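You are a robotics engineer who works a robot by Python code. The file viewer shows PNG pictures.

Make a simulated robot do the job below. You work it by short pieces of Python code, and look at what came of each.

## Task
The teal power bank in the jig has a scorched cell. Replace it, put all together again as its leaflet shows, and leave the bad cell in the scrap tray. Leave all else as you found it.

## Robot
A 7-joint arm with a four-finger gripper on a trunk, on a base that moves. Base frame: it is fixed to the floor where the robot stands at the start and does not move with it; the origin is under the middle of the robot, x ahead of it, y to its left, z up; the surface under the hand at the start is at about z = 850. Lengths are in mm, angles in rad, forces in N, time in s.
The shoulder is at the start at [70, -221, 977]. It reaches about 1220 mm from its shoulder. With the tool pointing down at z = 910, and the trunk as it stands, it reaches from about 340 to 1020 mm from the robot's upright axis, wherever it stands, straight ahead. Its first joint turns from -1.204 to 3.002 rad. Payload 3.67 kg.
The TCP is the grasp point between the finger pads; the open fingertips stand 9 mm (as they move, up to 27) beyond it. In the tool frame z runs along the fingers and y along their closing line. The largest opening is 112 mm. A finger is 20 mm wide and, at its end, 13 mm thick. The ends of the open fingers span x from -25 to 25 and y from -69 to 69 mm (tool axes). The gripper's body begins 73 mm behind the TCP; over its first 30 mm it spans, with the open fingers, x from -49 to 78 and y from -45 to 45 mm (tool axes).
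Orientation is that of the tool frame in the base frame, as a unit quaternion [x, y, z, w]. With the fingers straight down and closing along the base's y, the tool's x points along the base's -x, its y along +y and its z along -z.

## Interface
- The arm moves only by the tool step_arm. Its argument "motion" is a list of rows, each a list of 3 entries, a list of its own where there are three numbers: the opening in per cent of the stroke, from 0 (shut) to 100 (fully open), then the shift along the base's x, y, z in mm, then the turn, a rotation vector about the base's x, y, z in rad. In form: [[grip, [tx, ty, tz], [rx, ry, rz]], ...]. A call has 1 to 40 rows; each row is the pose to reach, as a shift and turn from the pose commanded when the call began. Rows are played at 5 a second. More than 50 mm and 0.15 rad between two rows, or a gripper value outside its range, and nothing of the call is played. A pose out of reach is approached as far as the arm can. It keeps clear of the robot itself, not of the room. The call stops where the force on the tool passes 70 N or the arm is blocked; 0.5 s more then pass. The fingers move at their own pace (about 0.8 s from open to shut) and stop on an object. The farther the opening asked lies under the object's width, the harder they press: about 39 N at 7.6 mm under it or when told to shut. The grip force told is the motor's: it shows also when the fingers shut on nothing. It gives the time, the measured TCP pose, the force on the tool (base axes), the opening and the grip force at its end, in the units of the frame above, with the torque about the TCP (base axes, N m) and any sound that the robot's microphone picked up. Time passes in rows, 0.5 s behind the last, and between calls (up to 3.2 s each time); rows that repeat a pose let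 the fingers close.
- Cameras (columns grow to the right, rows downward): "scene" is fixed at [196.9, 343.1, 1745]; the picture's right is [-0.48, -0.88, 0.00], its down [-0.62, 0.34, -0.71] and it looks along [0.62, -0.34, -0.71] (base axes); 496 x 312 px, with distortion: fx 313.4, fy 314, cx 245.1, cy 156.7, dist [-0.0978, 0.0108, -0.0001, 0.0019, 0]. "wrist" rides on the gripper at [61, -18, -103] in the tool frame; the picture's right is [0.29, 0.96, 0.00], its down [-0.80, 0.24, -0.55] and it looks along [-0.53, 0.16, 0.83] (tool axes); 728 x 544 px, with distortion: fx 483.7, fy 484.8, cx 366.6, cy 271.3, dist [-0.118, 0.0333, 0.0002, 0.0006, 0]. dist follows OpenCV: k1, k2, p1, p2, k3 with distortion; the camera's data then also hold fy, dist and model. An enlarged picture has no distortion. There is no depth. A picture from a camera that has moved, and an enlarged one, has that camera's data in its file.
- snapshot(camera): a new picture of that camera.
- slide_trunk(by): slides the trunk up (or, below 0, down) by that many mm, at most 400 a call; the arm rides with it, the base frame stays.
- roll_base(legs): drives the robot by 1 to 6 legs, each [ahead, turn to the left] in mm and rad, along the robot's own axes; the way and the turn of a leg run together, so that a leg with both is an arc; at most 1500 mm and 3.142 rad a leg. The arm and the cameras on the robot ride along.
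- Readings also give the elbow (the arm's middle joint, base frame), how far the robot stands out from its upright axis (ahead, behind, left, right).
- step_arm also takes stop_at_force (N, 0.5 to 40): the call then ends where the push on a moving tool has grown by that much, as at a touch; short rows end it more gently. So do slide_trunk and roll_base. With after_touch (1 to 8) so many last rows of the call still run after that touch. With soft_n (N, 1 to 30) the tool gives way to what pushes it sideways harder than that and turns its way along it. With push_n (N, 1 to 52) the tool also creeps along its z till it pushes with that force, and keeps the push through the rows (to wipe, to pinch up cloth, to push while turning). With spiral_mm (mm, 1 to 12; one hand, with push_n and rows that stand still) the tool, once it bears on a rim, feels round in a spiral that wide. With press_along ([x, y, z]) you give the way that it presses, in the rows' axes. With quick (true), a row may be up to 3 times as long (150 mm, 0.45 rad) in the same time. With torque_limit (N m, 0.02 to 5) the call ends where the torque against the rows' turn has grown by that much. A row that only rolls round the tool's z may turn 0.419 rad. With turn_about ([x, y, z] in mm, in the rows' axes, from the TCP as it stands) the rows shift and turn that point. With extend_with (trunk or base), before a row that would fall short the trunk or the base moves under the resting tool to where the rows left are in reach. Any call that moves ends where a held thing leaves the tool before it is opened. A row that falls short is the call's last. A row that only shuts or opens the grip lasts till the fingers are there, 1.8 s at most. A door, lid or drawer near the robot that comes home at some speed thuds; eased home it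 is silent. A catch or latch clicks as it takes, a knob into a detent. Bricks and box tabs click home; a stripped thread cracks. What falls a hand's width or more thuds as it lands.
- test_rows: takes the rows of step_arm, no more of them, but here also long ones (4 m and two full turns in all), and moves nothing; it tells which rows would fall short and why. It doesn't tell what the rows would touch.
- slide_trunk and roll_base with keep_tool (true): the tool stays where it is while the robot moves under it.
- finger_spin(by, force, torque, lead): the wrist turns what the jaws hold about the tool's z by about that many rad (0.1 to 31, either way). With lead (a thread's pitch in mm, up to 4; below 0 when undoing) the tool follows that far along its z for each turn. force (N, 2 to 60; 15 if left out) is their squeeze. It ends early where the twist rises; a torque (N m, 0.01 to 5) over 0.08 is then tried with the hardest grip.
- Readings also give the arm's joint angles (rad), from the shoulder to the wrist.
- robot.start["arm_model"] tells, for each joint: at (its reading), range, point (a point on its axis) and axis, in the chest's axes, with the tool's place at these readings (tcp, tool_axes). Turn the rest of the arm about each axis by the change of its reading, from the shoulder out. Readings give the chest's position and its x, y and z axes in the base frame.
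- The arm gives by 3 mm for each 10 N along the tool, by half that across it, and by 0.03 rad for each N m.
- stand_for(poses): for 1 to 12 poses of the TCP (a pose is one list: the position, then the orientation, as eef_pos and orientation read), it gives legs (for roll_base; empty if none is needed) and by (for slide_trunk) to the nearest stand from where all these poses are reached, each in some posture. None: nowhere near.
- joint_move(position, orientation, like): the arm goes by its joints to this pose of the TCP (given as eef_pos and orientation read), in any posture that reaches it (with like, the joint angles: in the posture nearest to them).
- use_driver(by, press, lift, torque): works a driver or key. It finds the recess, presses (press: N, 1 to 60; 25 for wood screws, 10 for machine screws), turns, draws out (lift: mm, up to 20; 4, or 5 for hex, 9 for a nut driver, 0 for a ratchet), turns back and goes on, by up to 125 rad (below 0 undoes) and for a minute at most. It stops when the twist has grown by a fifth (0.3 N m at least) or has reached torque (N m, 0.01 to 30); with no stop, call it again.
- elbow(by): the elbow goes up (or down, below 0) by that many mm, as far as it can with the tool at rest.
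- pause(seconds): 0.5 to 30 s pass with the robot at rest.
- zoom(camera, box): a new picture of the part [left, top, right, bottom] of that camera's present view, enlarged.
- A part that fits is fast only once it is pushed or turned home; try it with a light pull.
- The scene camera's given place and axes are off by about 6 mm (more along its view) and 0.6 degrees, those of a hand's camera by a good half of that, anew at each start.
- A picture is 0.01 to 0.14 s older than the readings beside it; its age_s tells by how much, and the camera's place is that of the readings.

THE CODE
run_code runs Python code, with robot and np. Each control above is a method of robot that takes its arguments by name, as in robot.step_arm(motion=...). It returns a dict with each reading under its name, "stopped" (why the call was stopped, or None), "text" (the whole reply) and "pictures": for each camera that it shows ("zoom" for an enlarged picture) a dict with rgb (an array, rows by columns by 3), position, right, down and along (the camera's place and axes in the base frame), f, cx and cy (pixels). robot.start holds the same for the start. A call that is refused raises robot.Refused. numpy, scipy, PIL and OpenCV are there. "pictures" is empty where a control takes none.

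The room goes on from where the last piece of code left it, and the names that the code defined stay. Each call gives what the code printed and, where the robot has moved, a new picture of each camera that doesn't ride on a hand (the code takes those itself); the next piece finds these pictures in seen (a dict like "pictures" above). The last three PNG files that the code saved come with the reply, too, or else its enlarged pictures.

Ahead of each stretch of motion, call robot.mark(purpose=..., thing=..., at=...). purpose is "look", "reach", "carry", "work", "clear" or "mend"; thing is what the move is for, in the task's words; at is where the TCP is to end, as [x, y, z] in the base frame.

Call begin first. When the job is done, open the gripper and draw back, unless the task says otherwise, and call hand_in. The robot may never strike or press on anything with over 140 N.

Request:
begin()

```text
The code runs in /workdir/runs/start0.
clock: 0.0
eef_pos: [720.9, 132.0, 1053.8]
orientation: [-0.001, 1.0, 0.0, 0.0]
contact_force: [0.2, -0.5, -0.1]
ft_torque: [0.0, -0.01, -0.01]
opening: 111.8
gripper_force: 0.2
joint angles: [2.665, -0.175, 0.517, 1.443, -0.099, -1.203, 0.571]
elbow: [331.4, -115.3, 1413.7]
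trunk travel left (down, up): [-425.0, 415.0]
robot x, y, heading: [1.6, 2.4, -0.002]
stands out: [785.0, 280.0, 300.0, 300.0]
chest position: [-0.3, -0.3, 978.2]
chest axes: [[1.0, 0.0, -0.0002], [0.0, 1.0, 0.0001], [0.0002, -0.0001, 1.0]]
at 0 s; pictures: scene
```

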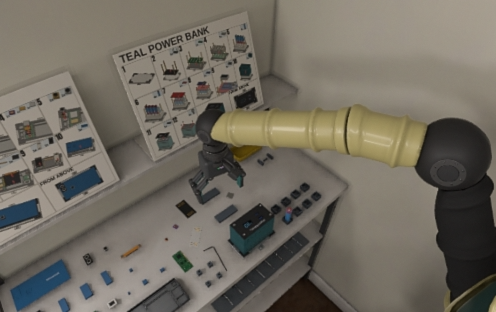

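```python
print(robot.start.keys())
for k,v in robot.start.items():
    if k not in('pictures',): print(k, v)
from PIL import Image
def save(p,name):
    Image.fromarray(np.asarray(p['rgb']).astype('uint8')).save(name)
r=robot.zoom(camera='scene',box=[105,5,275,165]); save(r['pictures']['zoom'],'a.png')
print({k:v for k,v in r['pictures']['zoom'].items() if k!='rgb'}, r['pictures']['zoom']['rgb'].shape)
r=robot.zoom(camera='scene',box=[160,140,340,290]); save(r['pictures']['zoom'],'b.png')
r=robot.snapshot(camera='wrist'); save(r['pictures']['wrist'],'c.png')
print({k:v for k,v in r['pictures']['wrist'].items() if k!='rgb'})
```

```text
dict_keys(['stopped', 'text', 'clock', 'eef_pos', 'orientation', 'contact_force', 'ft_torque', 'opening', 'gripper_force', 'joint angles', 'elbow', 'trunk travel left (down, up)', 'robot x, y, heading', 'stands out', 'chest position', 'chest axes', 'pictures', 'arm_model'])
stopped None
text clock: 0.0
eef_pos: [720.9, 132.0, 1053.8]
orientation: [-0.001, 1.0, 0.0, 0.0]
contact_force: [0.2, -0.5, -0.1]
ft_torque: [0.0, -0.01, -0.01]
opening: 111.8
gripper_force: 0.2
joint angles: [2.665, -0.175, 0.517, 1.443, -0.099, -1.203, 0.571]
elbow: [331.4, -115.3, 1413.7]
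trunk travel left (down, up): [-425.0, 415.0]
robot x, y, heading: [1.6, 2.4, -0.002]
stands out: [785.0, 280.0, 300.0, 300.0]
chest position: [-0.3, -0.3, 978.2]
chest axes: [[1.0, 0.0, -0.0002], [0.0, 1.0, 0.0001], [0.0002, -0.0001, 1.0]]
clock 0.0
eef_pos [720.9, 132.0, 1053.8]
orientation [-0.001, 1.0, 0.0, 0.0]
contact_force [0.2, -0.5, -0.1]
ft_torque [0.0, -0.01, -0.01]
opening 111.8
gripper_force 0.2
joint angles [2.665, -0.175, 0.517, 1.443, -0.099, -1.203, 0.571]
elbow [331.4, -115.3, 1413.7]
trunk travel left (down, up) [-425.0, 415.0]
robot x, y, heading [1.6, 2.4, -0.002]
stands out [785.0, 280.0, 300.0, 300.0]
chest position [-0.3, -0.3, 978.2]
chest axes [[1.0, 0.0, -0.0002], [0.0, 1.0, 0.0001], [0.0002, -0.0001, 1.0]]
arm_model {'at': [2.66529, -0.17366, 0.51697, 1.44339, -0.09966, -1.20306, 0.57107], 'range': [[-1.15192, 2.96706], [-0.40143, 2.56563], [-2.56563, 2.56563], [0.03491, 2.51327], [-2.86234, 2.86234], [-2.00713, 2.00713], [-3.00197, 3.00197]], 'point': [[69.8, -136.1, 0.1], [69.8, -221.4, 0.1], [140.3, -194.4, 136.7], [331.4, -113.7, 438.0], [464.9, -32.2, 416.7], [721.1, 132.6, 299.4], [721.1, 132.6, 244.4]], 'axis': [[0.0, -1.0, 0.0001], [0.8888, 0.0, -0.4583], [0.4514, 0.1729, 0.8754], [-0.5081, 0.8563, 0.0929], [0.7849, 0.5048, -0.3594], [0.5409, -0.8411, -0.0001], [0.0, 0.0001, -1.0]], 'slides': [False, False, False, False, False, False, False], 'tcp': [721.1, 132.6, 77.9], 'tool_axes': [[-1.0, -0.0004, 0.0], [-0.0004, 1.0, 0.0001], [0.0, 0.0001, -1.0]]}
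{'position': array([ 196.9,  343.1, 1745. ]), 'right': array([-0.4759, -0.8795,  0.    ]), 'down': array([-0.6221,  0.3367, -0.7068]), 'along': array([ 0.6216, -0.3364, -0.7074]), 'f': 584.4, 'cx': 356.6, 'cy': 295.7, 'age_s': 0.072} (312, 496, 3)
{'position': array([ 660.5,  114.7, 1157.1]), 'right': array([-2.875e-01,  9.578e-01,  7.000e-04]), 'down': array([0.7978, 0.239 , 0.5535]), 'along': array([ 0.53  ,  0.1597, -0.8328]), 'f': 483.7, 'cx': 366.6, 'cy': 271.3, 'fy': 484.8, 'dist': array([-0.118 ,  0.0333,  0.0002,  0.0006,  0.    ]), 'model': 'radial', 'age_s': 0.022}
at 0 s; pictures: a.png, b.png, c.png
```

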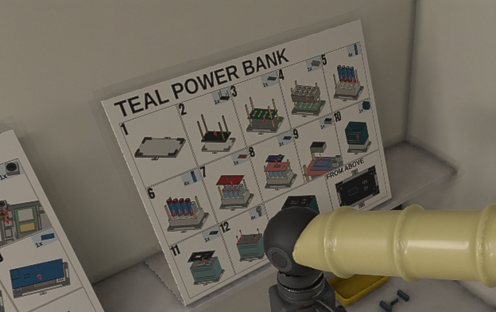

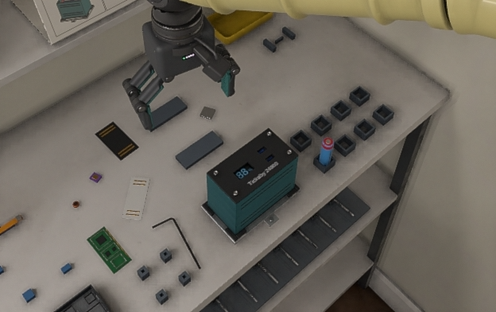

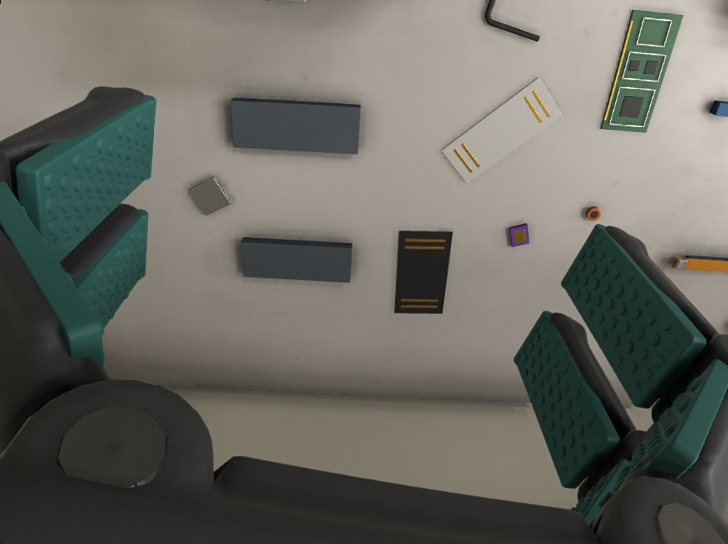

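```python
def up(p,name,s=2):
    im=Image.fromarray(np.asarray(p['rgb']).astype('uint8')); im=im.resize((im.width*s,im.height*s),Image.LANCZOS); im.save(name)
def Z(cam,box,name,s=2):
    r=robot.zoom(camera=cam,box=box); p=r['pictures']['zoom']; up(p,name,s); return p
p=Z('scene',[115,40,195,95],'a.png')
p=Z('scene',[180,15,260,70],'b.png')
p=Z('scene',[130,80,210,135],'c.png')
```

```text
at 0 s; pictures: a.png, b.png, c.png
```

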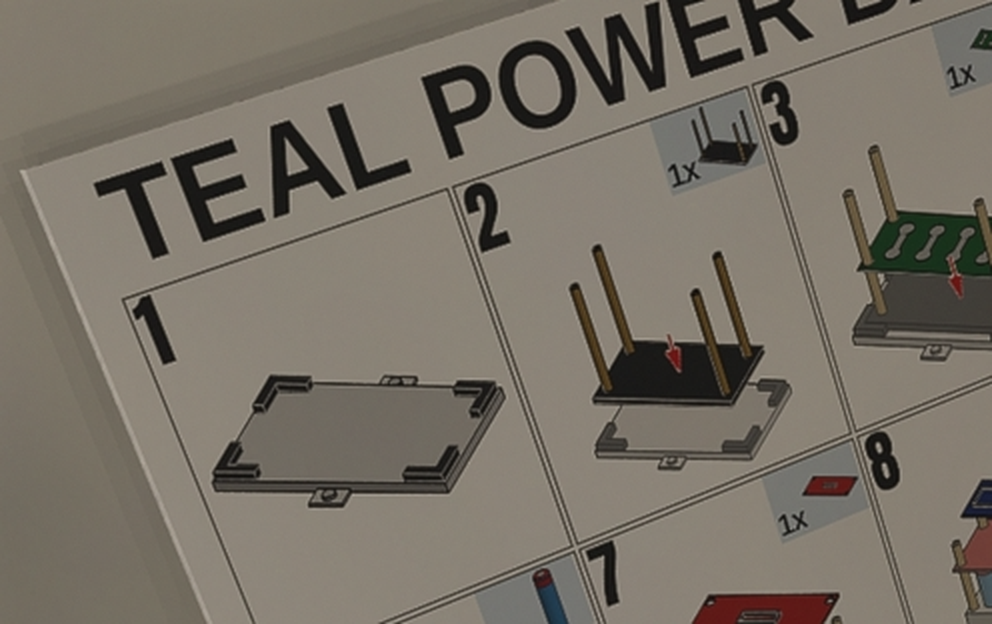

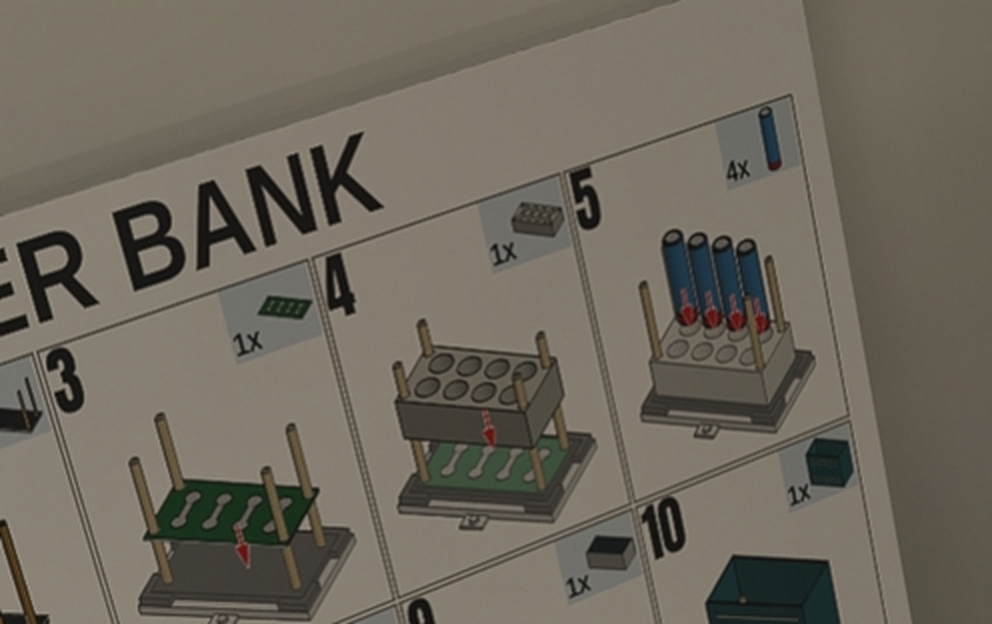

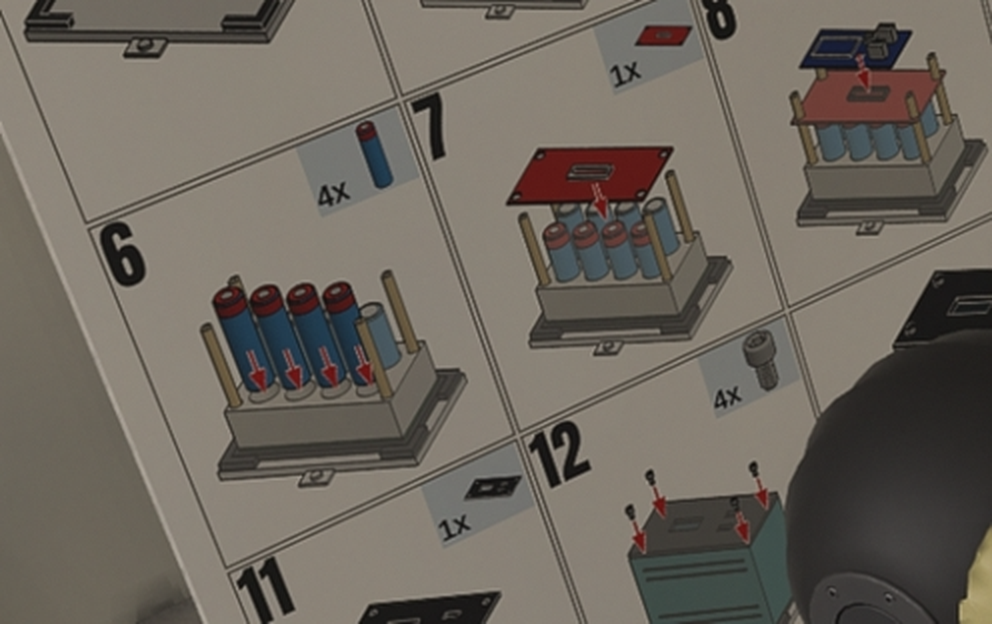

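```python
p=Z('scene',[190,55,270,110],'a.png')
p=Z('scene',[135,112,215,165],'b.png')
p=Z('scene',[215,195,300,260],'c.png')
```

```text
at 0 s; pictures: a.png, b.png, c.png
```

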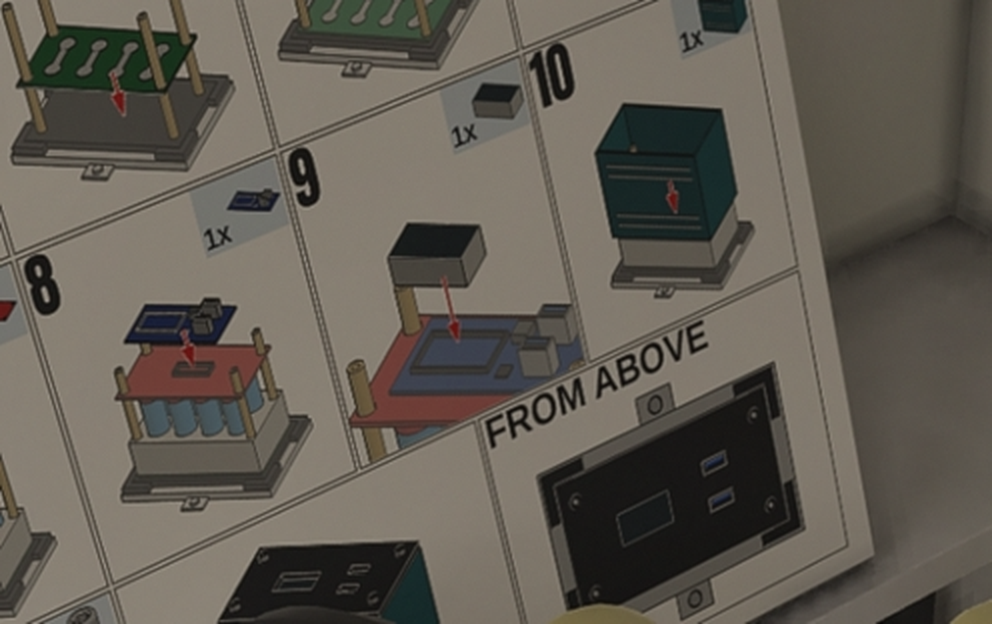

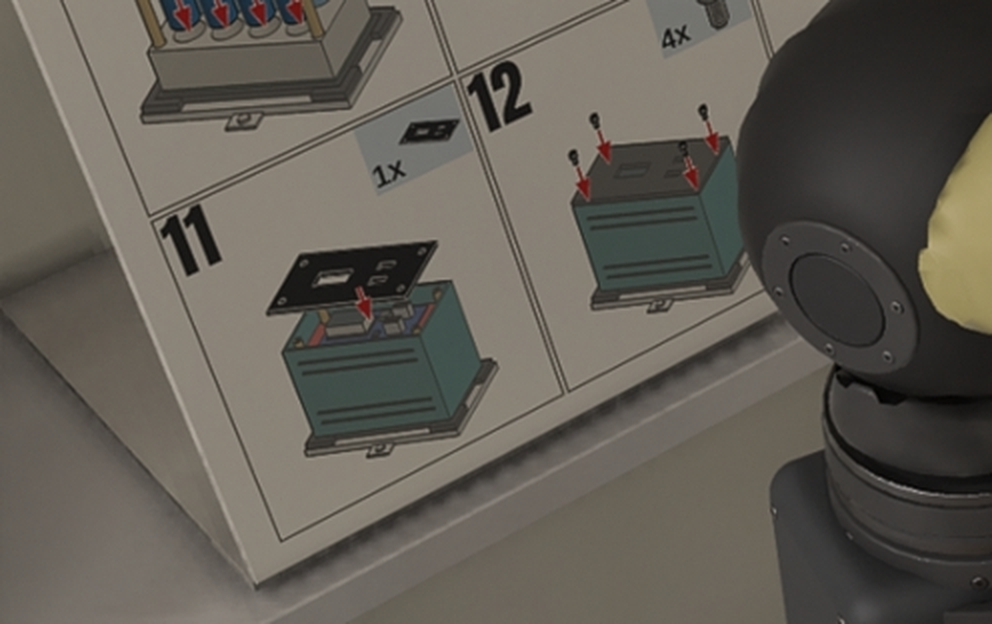

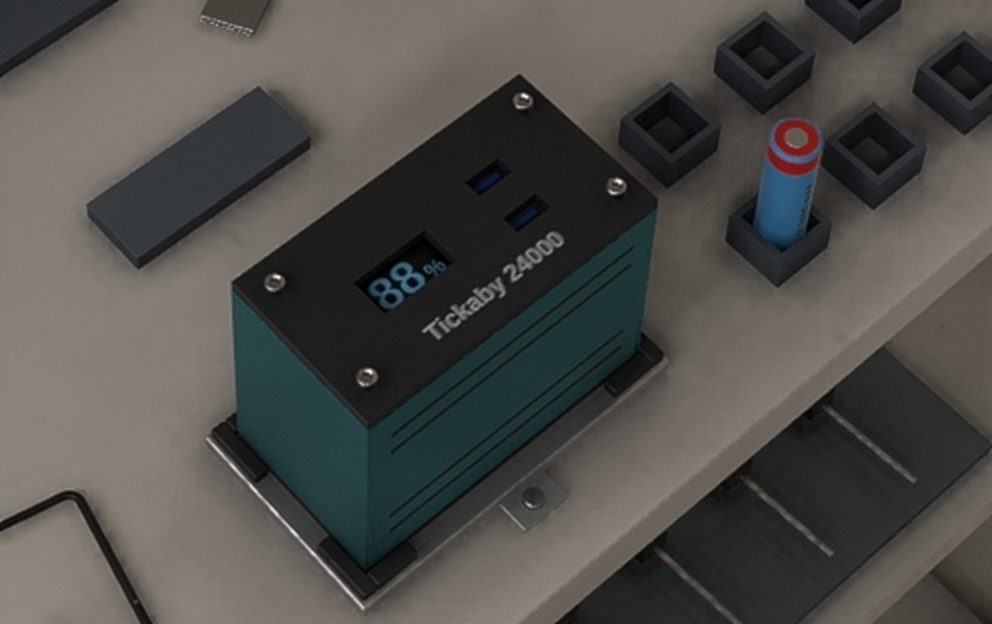

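```python
p=Z('scene',[170,235,250,295],'a.png')
p=Z('scene',[255,170,335,230],'b.png')
p=Z('scene',[215,135,295,190],'c.png')
```

```text
at 0 s; pictures: a.png, b.png, c.png
```

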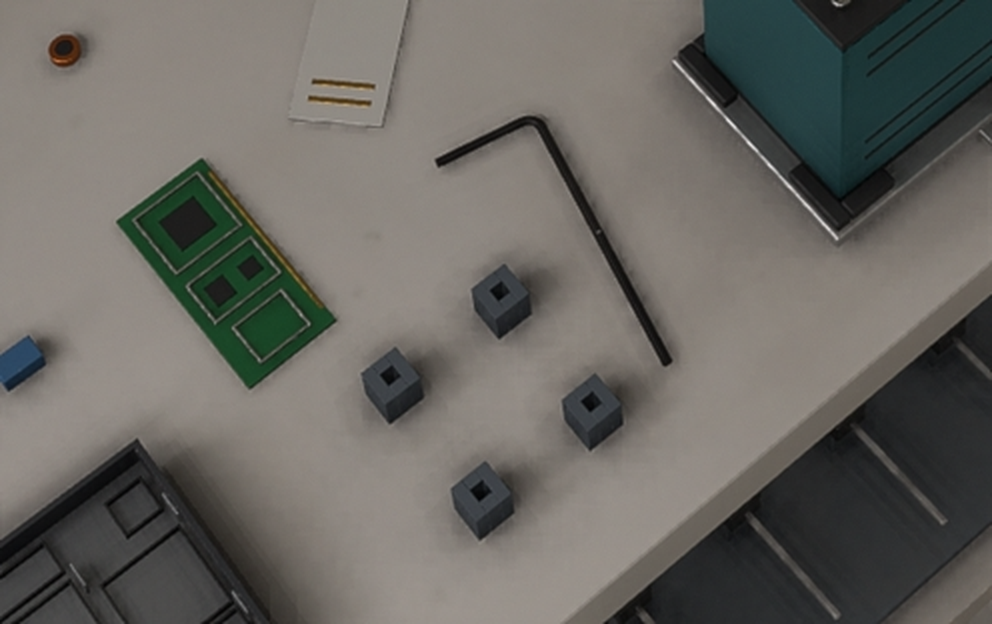

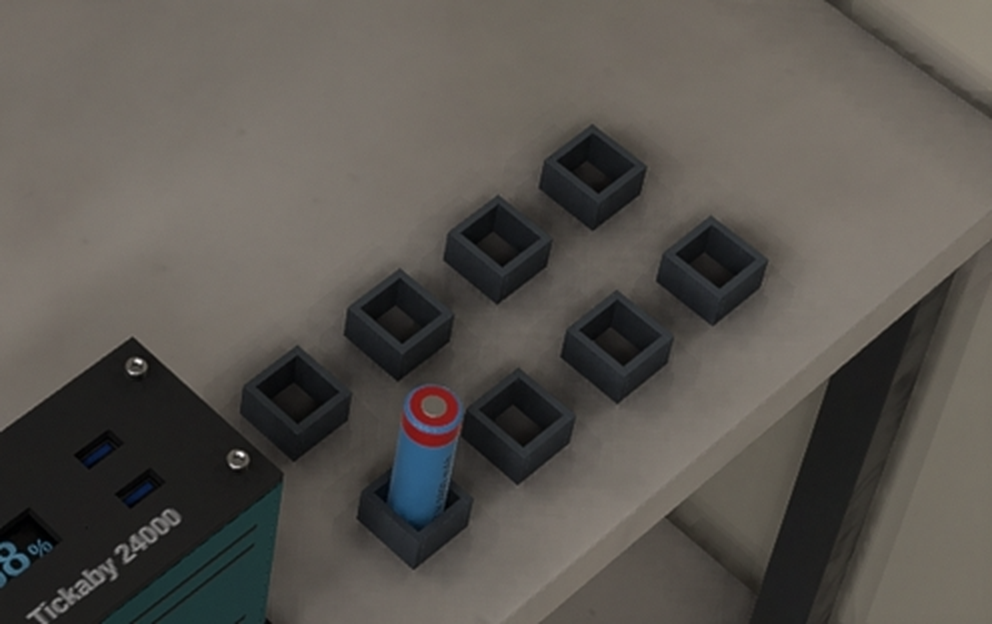

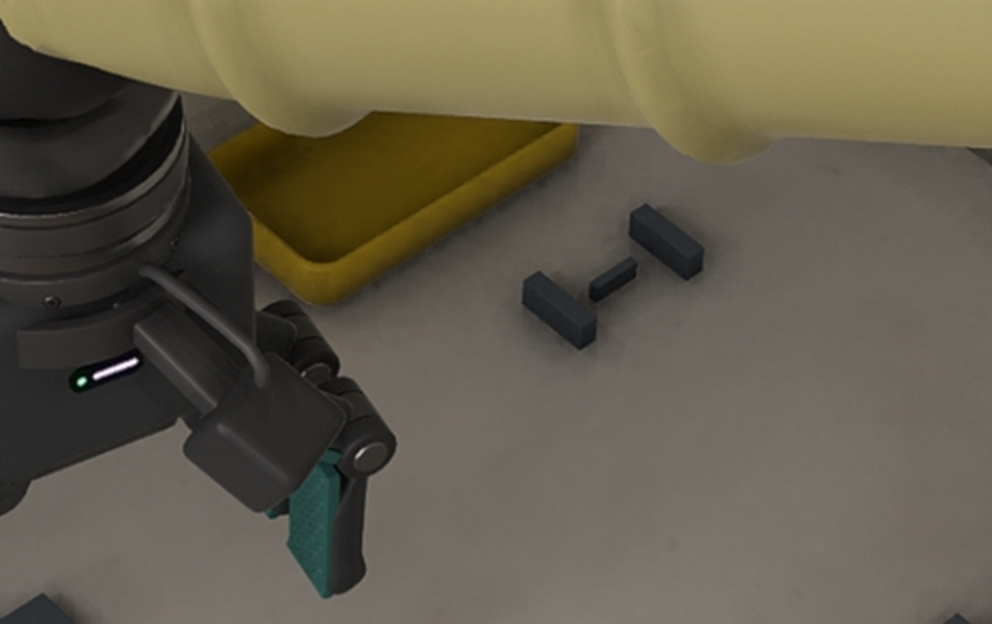

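```python
p=Z('scene',[0,200,180,312],'a.png')
p=Z('scene',[200,215,340,312],'b.png')
p=Z('scene',[170,175,250,235],'c.png')
```

```text
at 0 s; pictures: a.png, b.png, c.png
```

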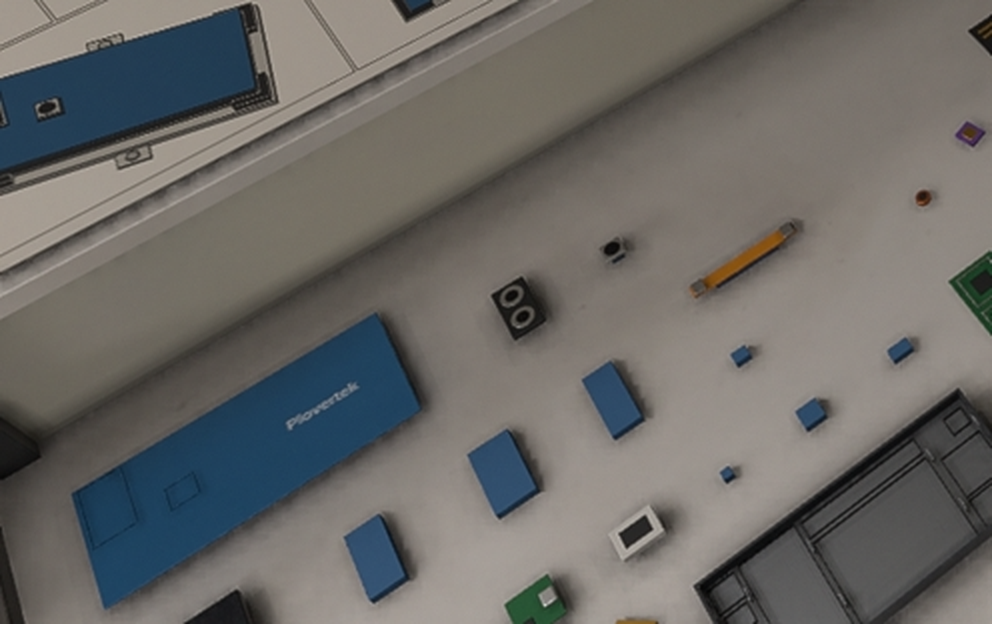

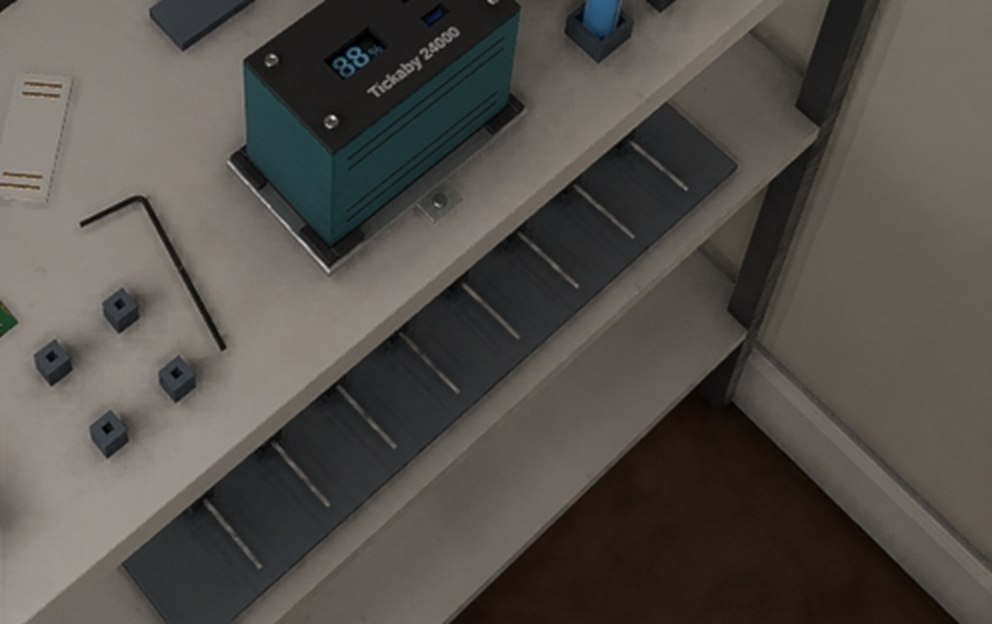

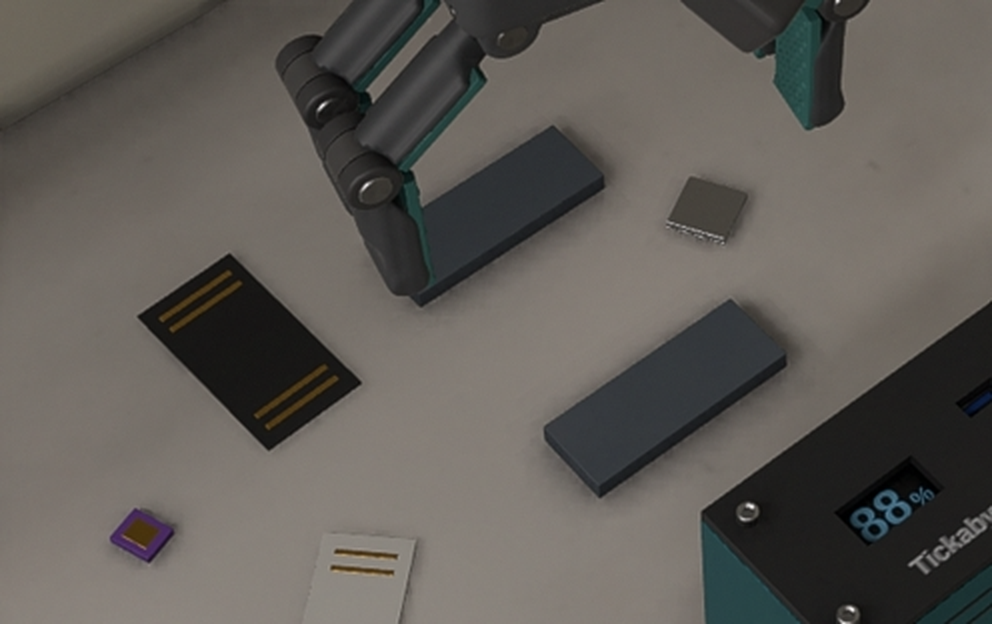

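```python
p=Z('scene',[215,255,295,310],'a.png')
p=Z('scene',[250,220,330,275],'b.png')
import cv2
def ray(p,u,v):
    fx=p['f']; fy=p.get('fy',fx)
    if 'dist' in p and p.get('dist') is not None:
        K=np.array([[fx,0,p['cx']],[0,fy,p['cy']],[0,0,1.]])
        x,y=cv2.undistortPointsIter(np.array([[[u,v]]],float),K,np.array(p['dist'],float),None,None,(3,50,1e-10))[0,0]
    else:
        x=(u-p['cx'])/fx; y=(v-p['cy'])/fy
    d=np.array(p['along'])+x*np.array(p['right'])+y*np.array(p['down'])
    return np.array(p['position'],float), d/np.linalg.norm(d)
def atz(p,u,v,z):
    o,d=ray(p,u,v); return o+d*(z-o[2])/d[2]
def proj(p,X):
    X=np.array(X,float)-np.array(p['position']); c=np.array([X@p['right'],X@p['down'],X@p['along']])
    x,y=c[0]/c[2],c[1]/c[2]
    if 'dist' in p and p.get('dist') is not None:
        k1,k2,p1,p2,k3=p['dist']; r2=x*x+y*y; k=1+k1*r2+k2*r2*r2+k3*r2**3
        x,y=x*k+2*p1*x*y+p2*(r2+2*x*x), y*k+p1*(r2+2*y*y)+2*p2*x*y
    return np.array([p['f']*x+p['cx'],p.get('fy',p['f'])*y+p['cy']])
def h(u,v,s=2): return ((u+0.5)/s-0.5,(v+0.5)/s-0.5)
pb=Z('scene',[215,195,300,260],'c.png')
print({k:v for k,v in pb.items() if k!='rgb'})
for n,(u,v) in dict(jigL=(207,443),jigF=(364,611),jigR=(668,365),spareholder=(778,286),bolt=(533,498)).items():
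    print(n,atz(pb,*h(u,v),850).round(1))
for z in (930,940,950):
  print(z)
  for n,(u,v) in dict(lidL=(232,284),lidF=(369,424),lidR=(658,202),lidB=(519,74),s1=(274,282),s2=(367,376),s3=(617,185),s4=(522,100)).items():
    print(n,atz(pb,*h(u,v),z).round(1))
pk=Z('scene',[170,235,250,295],'d.png')
for n,(u,v) in dict(short=(437,162),bend=(538,118),long=(668,363)).items():
    print(n,atz(pk,*h(u,v),851.5).round(1))
for n,(u,v) in dict(a=(500,291),b=(390,375),c=(591,401),d=(481,490)).items():
    print(n,atz(pk,*h(u,v),866).round(1))
```

```text
{'position': array([ 196.9,  343.1, 1745. ]), 'right': array([-0.4759, -0.8795,  0.    ]), 'down': array([-0.6221,  0.3367, -0.7068]), 'along': array([ 0.6216, -0.3364, -0.7074]), 'f': 1476.2, 'cx': 189.2, 'cy': -180.4, 'age_s': 0.072}
jigL [674.4 150.5 850. ]
jigF [596.2 132.5 850. ]
jigR [625.8  -2.1 850. ]
spareholder [634. -53. 850.]
bolt [604.7  64.2 850. ]
930
lidL [678.8 135.8 930. ]
lidF [613.8 120.9 930. ]
lidR [ 6.403e+02 -9.000e-01  9.300e+02]
lidB [706.7  13.  930. ]
s1 [673.1 123.6 930. ]
s2 [628.9 113.6 930. ]
s3 [652.4   7.4 930. ]
s4 [696.9  17.6 930. ]
940
lidL [672.9 138.3 940. ]
lidF [608.7 123.7 940. ]
lidR [634.9   3.3 940. ]
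lidB [700.4  17.1 940. ]
s1 [667.3 126.3 940. ]
s2 [623.6 116.4 940. ]
s3 [646.8  11.5 940. ]
s4 [690.7  21.6 940. ]
950
lidL [667.  140.9 950. ]
lidF [603.6 126.4 950. ]
lidR [629.4   7.5 950. ]
lidB [694.2  21.1 950. ]
s1 [661.4 129.  950. ]
s2 [618.3 119.2 950. ]
s3 [641.2  15.6 950. ]
s4 [684.6  25.6 950. ]
short [678.9 230.7 851.5]
bend [677.7 196.6 851.5]
long [585.9 195.6 851.5]
a [623.5 232.3 866. ]
b [615.1 271.2 866. ]
c [580.  222.7 866. ]
d [571.3 261.3 866. ]
at 0 s; pictures: b.png, c.png, d.png
```

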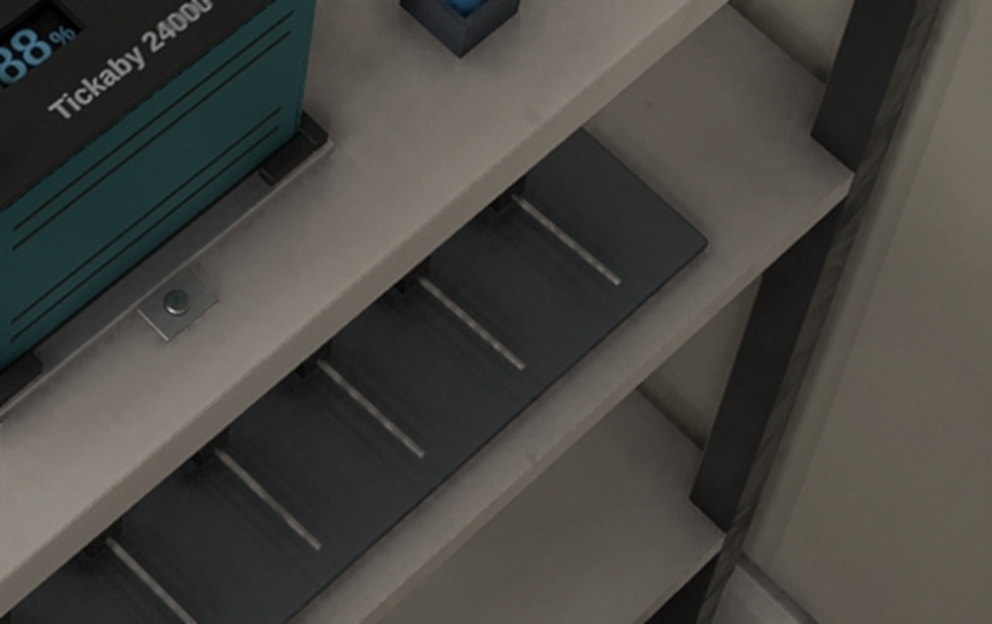

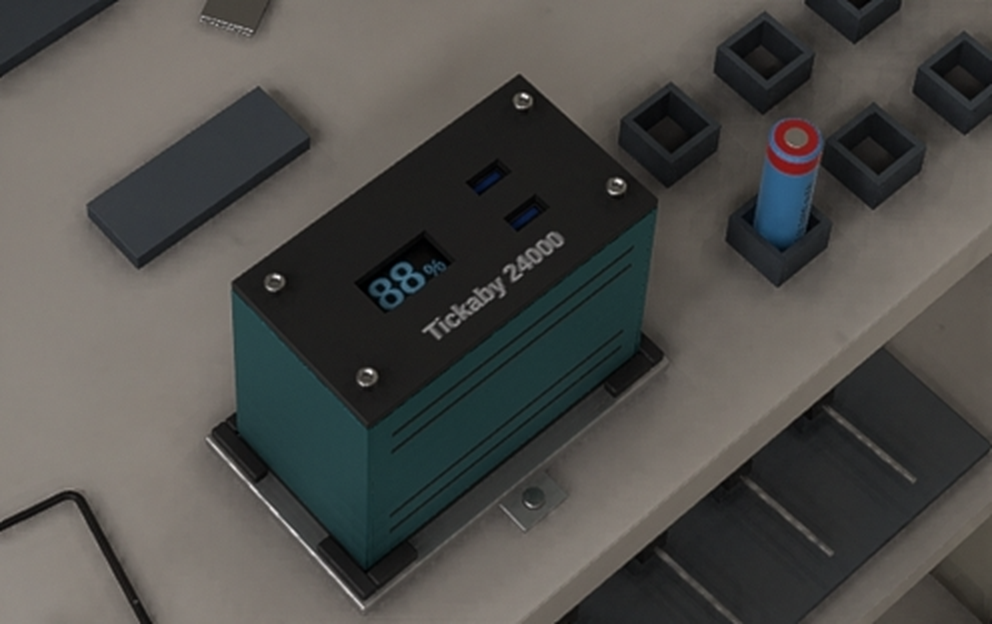

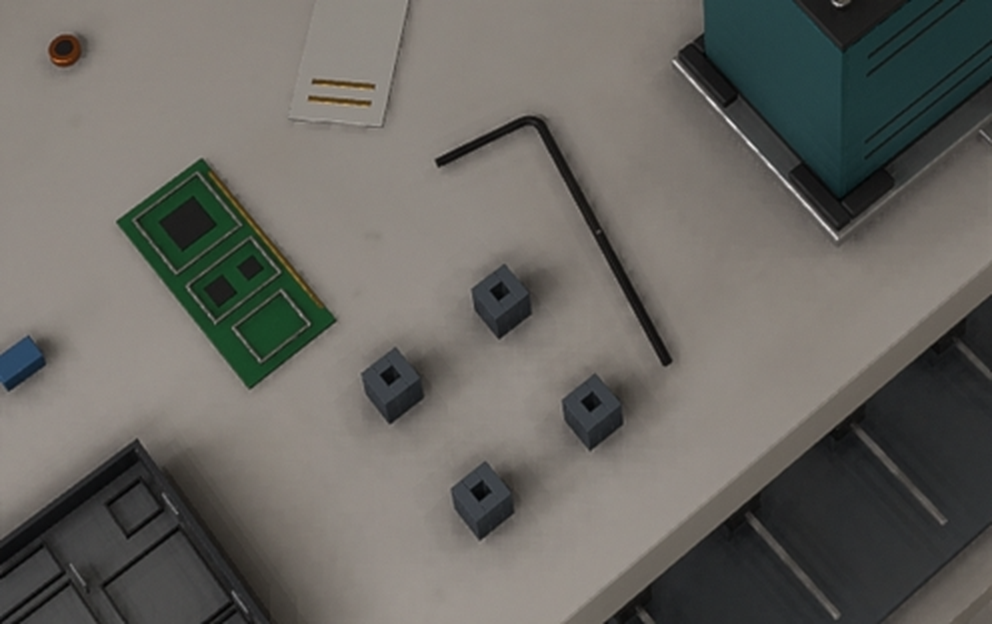

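```python
from scipy.spatial.transform import Rotation as Rot
r=robot.snapshot(camera='wrist'); pw=r['pictures']['wrist']; print(r['text'])
R0=Rot.from_quat(robot.start['orientation']).as_matrix(); P0=np.array(robot.start['eef_pos'])
def totool(p,P,R):
    q=dict(p); q['position']=R.T@(np.array(p['position'])-P)
    for k in('right','down','along'): q[k]=R.T@np.array(p[k])
    return q
pt=totool(pw,P0,R0)
print(pt['position'],pt['right'],pt['down'],pt['along'])
def aty(p,u,v,y):
    o,d=ray(p,u,v); return o+d*(y-o[1])/d[1]
for (u,v) in [(156,97),(151,175),(148,212),(146,275),(20,165),(50,260)]: print(aty(pt,u,v,-56).round(1))
for (u,v) in [(600,226),(562,285),(545,313),(514,359),(703,345),(645,407)]: print(aty(pt,u,v,56).round(1))
up(pw,'a.png')
p=Z('wrist',[400,0,728,245],'b.png',1)
p=Z('scene',[185,140,255,210],'c.png')
```

```text
taken
[  60.43447917  -17.17916552 -103.3       ] [ 2.85583827e-01  9.58373084e-01 -7.00000000e-04] [-0.7982764   0.23740392 -0.5535    ] [-0.53031834  0.15863968  0.8328    ]
[ 21.9 -56.    7.7]
[  1.8 -56.    8.1]
[ -8.7 -56.    7.6]
[-29.9 -56.    8.5]
[ 25.8 -56.  -44. ]
[  6.3 -56.  -38.5]
[23.1 56.   2.8]
[ 3.5 56.   3.4]
[-6.6 56.   3.2]
[-26.  56.   4.]
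[ 24.  56. -43.]
[  6.7  56.  -42.4]
at 0 s; pictures: a.png, b.png, c.png
```

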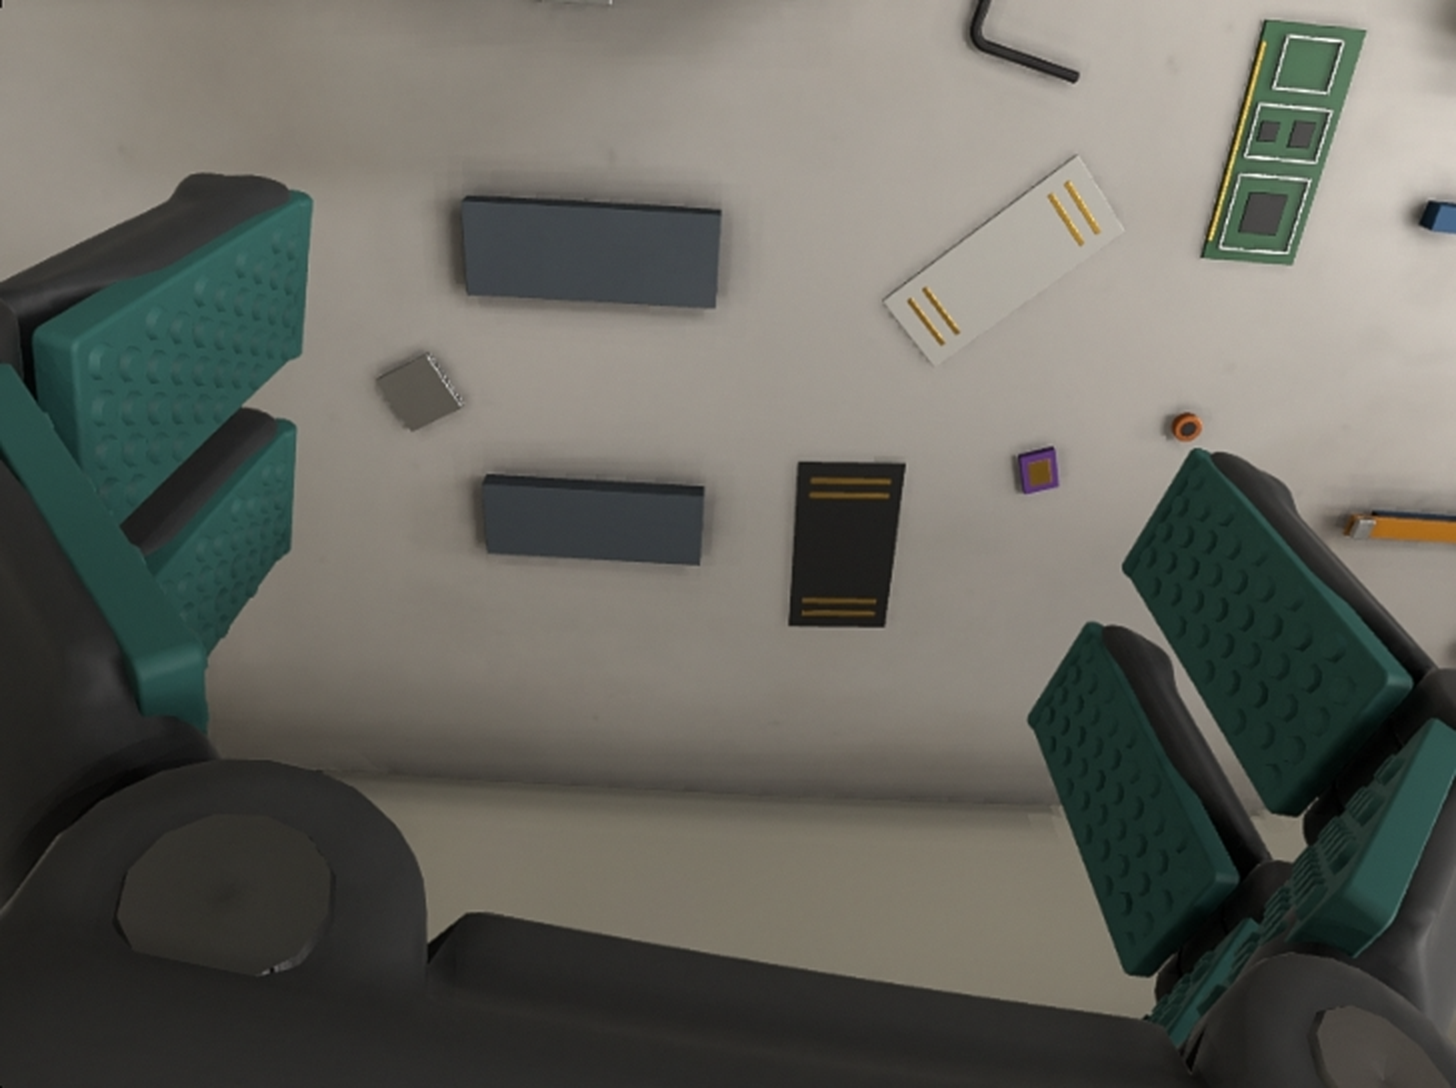

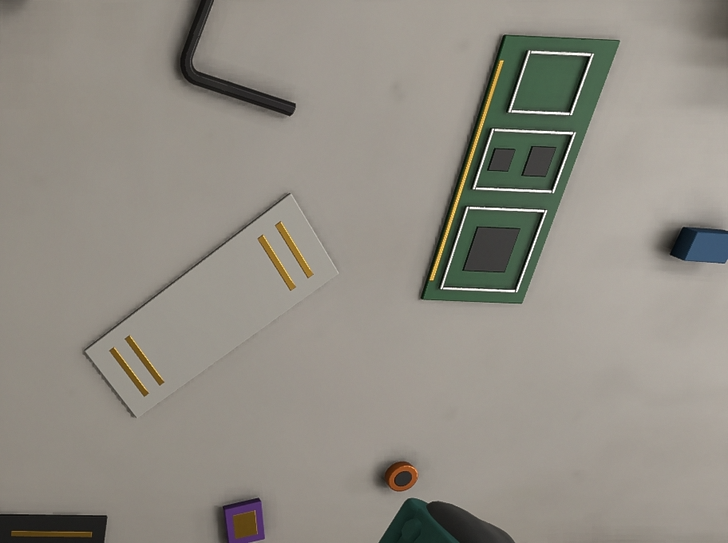

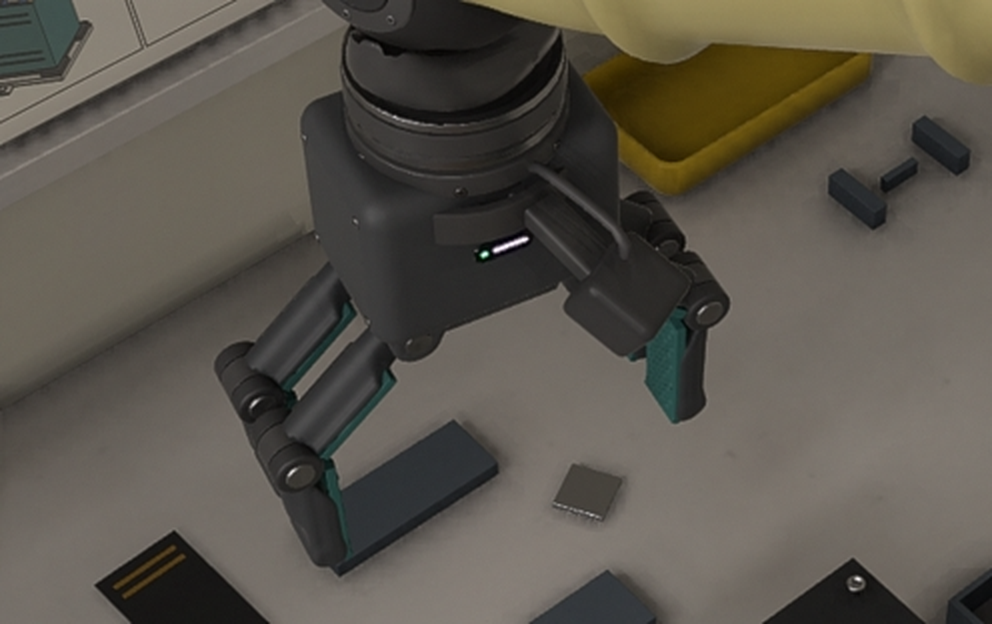

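```python
import pickle
# triangulate common points scene / wrist to check the bench height
def tri(obs):
    A=np.zeros((3,3));b=np.zeros(3)
    for o,d in obs:
        M=np.eye(3)-np.outer(d,d);A+=M;b+=M@o
    X=np.linalg.solve(A,b)
    return X,[round(float(np.linalg.norm(np.cross(X-o,d))),2) for o,d in obs]
ps=Z('scene',[170,175,250,235],'a.png')
prs={'blackBL':((139,315),(886,626)),'blackBR':((230,254),(789,625)),'blackFR':((361,383),(799,463)),'blackFL':((270,449),(905,464)),
'ped1FL':((599,483),(721,211)),'ped1FR':((786,351),(464,203)),'ped1BR':((731,299),(467,294)),'ped1BL':((545,427),(716,308)),'purple':((141,532),(1040,473))}
for k,(a,b) in prs.items():
    X,e=tri([ray(ps,*h(*a)),ray(pw,*h(*b))]); print(k,X.round(1),e, atz(ps,*h(*a),850).round(1), atz(pw,*h(*b),850).round(1))
pt2=Z('scene',[215,135,295,190],'b.png')
for n,(u,v) in dict(trayFL=(322,285),trayFR=(580,130),trayL=(205,155),H1=(558,297),H2=(665,228),Hm=(612,272)).items():
    print(n,atz(pt2,*h(u,v),862).round(1))
pc=Z('scene',[255,170,335,230],'c.png')
for n,(u,v) in dict(c1=(296,392),c2=(400,314),c3=(498,240),c4=(593,168),f2=(519,416),f3=(617,336),f4=(712,260),f1=(415,500)).items():
    print(n,atz(pc,*h(u,v),870).round(1))
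print(atz(pc,*h(434,405),915))
```

```text
blackBL [886.2 248.3 844.6] [4.58, 4.58] [887.7 249.  850. ] [876.8 244.4 850. ]
blackBR [901.3 211.  838.3] [4.15, 4.15] [897.4 212.6 850. ] [887.5 206.4 850. ]
blackFR [824.6 190.4 843.4] [5.2, 5.2] [825.8 193.  850. ] [815.9 186.2 850. ]
blackFL [812.1 227.3 846.7] [5.27, 5.27] [815.8 229.3 850. ] [805.1 223.3 850. ]
ped1FL [738.  138.2 865.3] [6.77, 6.77] [752.4 139.6 850. ] [737.4 133.8 850. ]
ped1FR [750.3  65.6 877.7] [5.29, 5.29] [769.6  62.  850. ] [757.3  55.2 850. ]
ped1BR [781.   69.7 870.7] [5.92, 5.92] [797.7  68.6 850. ] [786.8  60.8 850. ]
ped1BL [770.1 144.5 858.3] [5.74, 5.74] [780.6 146.1 850. ] [768.5 141.2 850. ]
purple [799.3 275.6 850.5] [5.44, 5.44] [805.9 277.2 850. ] [794.  272.7 850. ]
trayFL [966.2 -48.7 862. ]
trayFR [ 991.3 -167.7  862. ]
trayL [1044.3  -42.1  862. ]
H1 [ 922.1 -117.9  862. ]
H2 [ 933.5 -168.3  862. ]
Hm [ 923.7 -140.6  862. ]
c1 [698.9 -47.5 870. ]
c2 [709.2 -95.6 870. ]
c3 [ 719.6 -142.9  870. ]
c4 [ 730.1 -190.7  870. ]
f2 [ 656.  -106.8  870. ]
f3 [ 667.  -154.5  870. ]
f4 [ 677.5 -202.3  870. ]
f1 [645.1 -58.5 870. ]
[648.39081711 -62.71426289 915.        ]
at 0 s; pictures: a.png, b.png, c.png
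```

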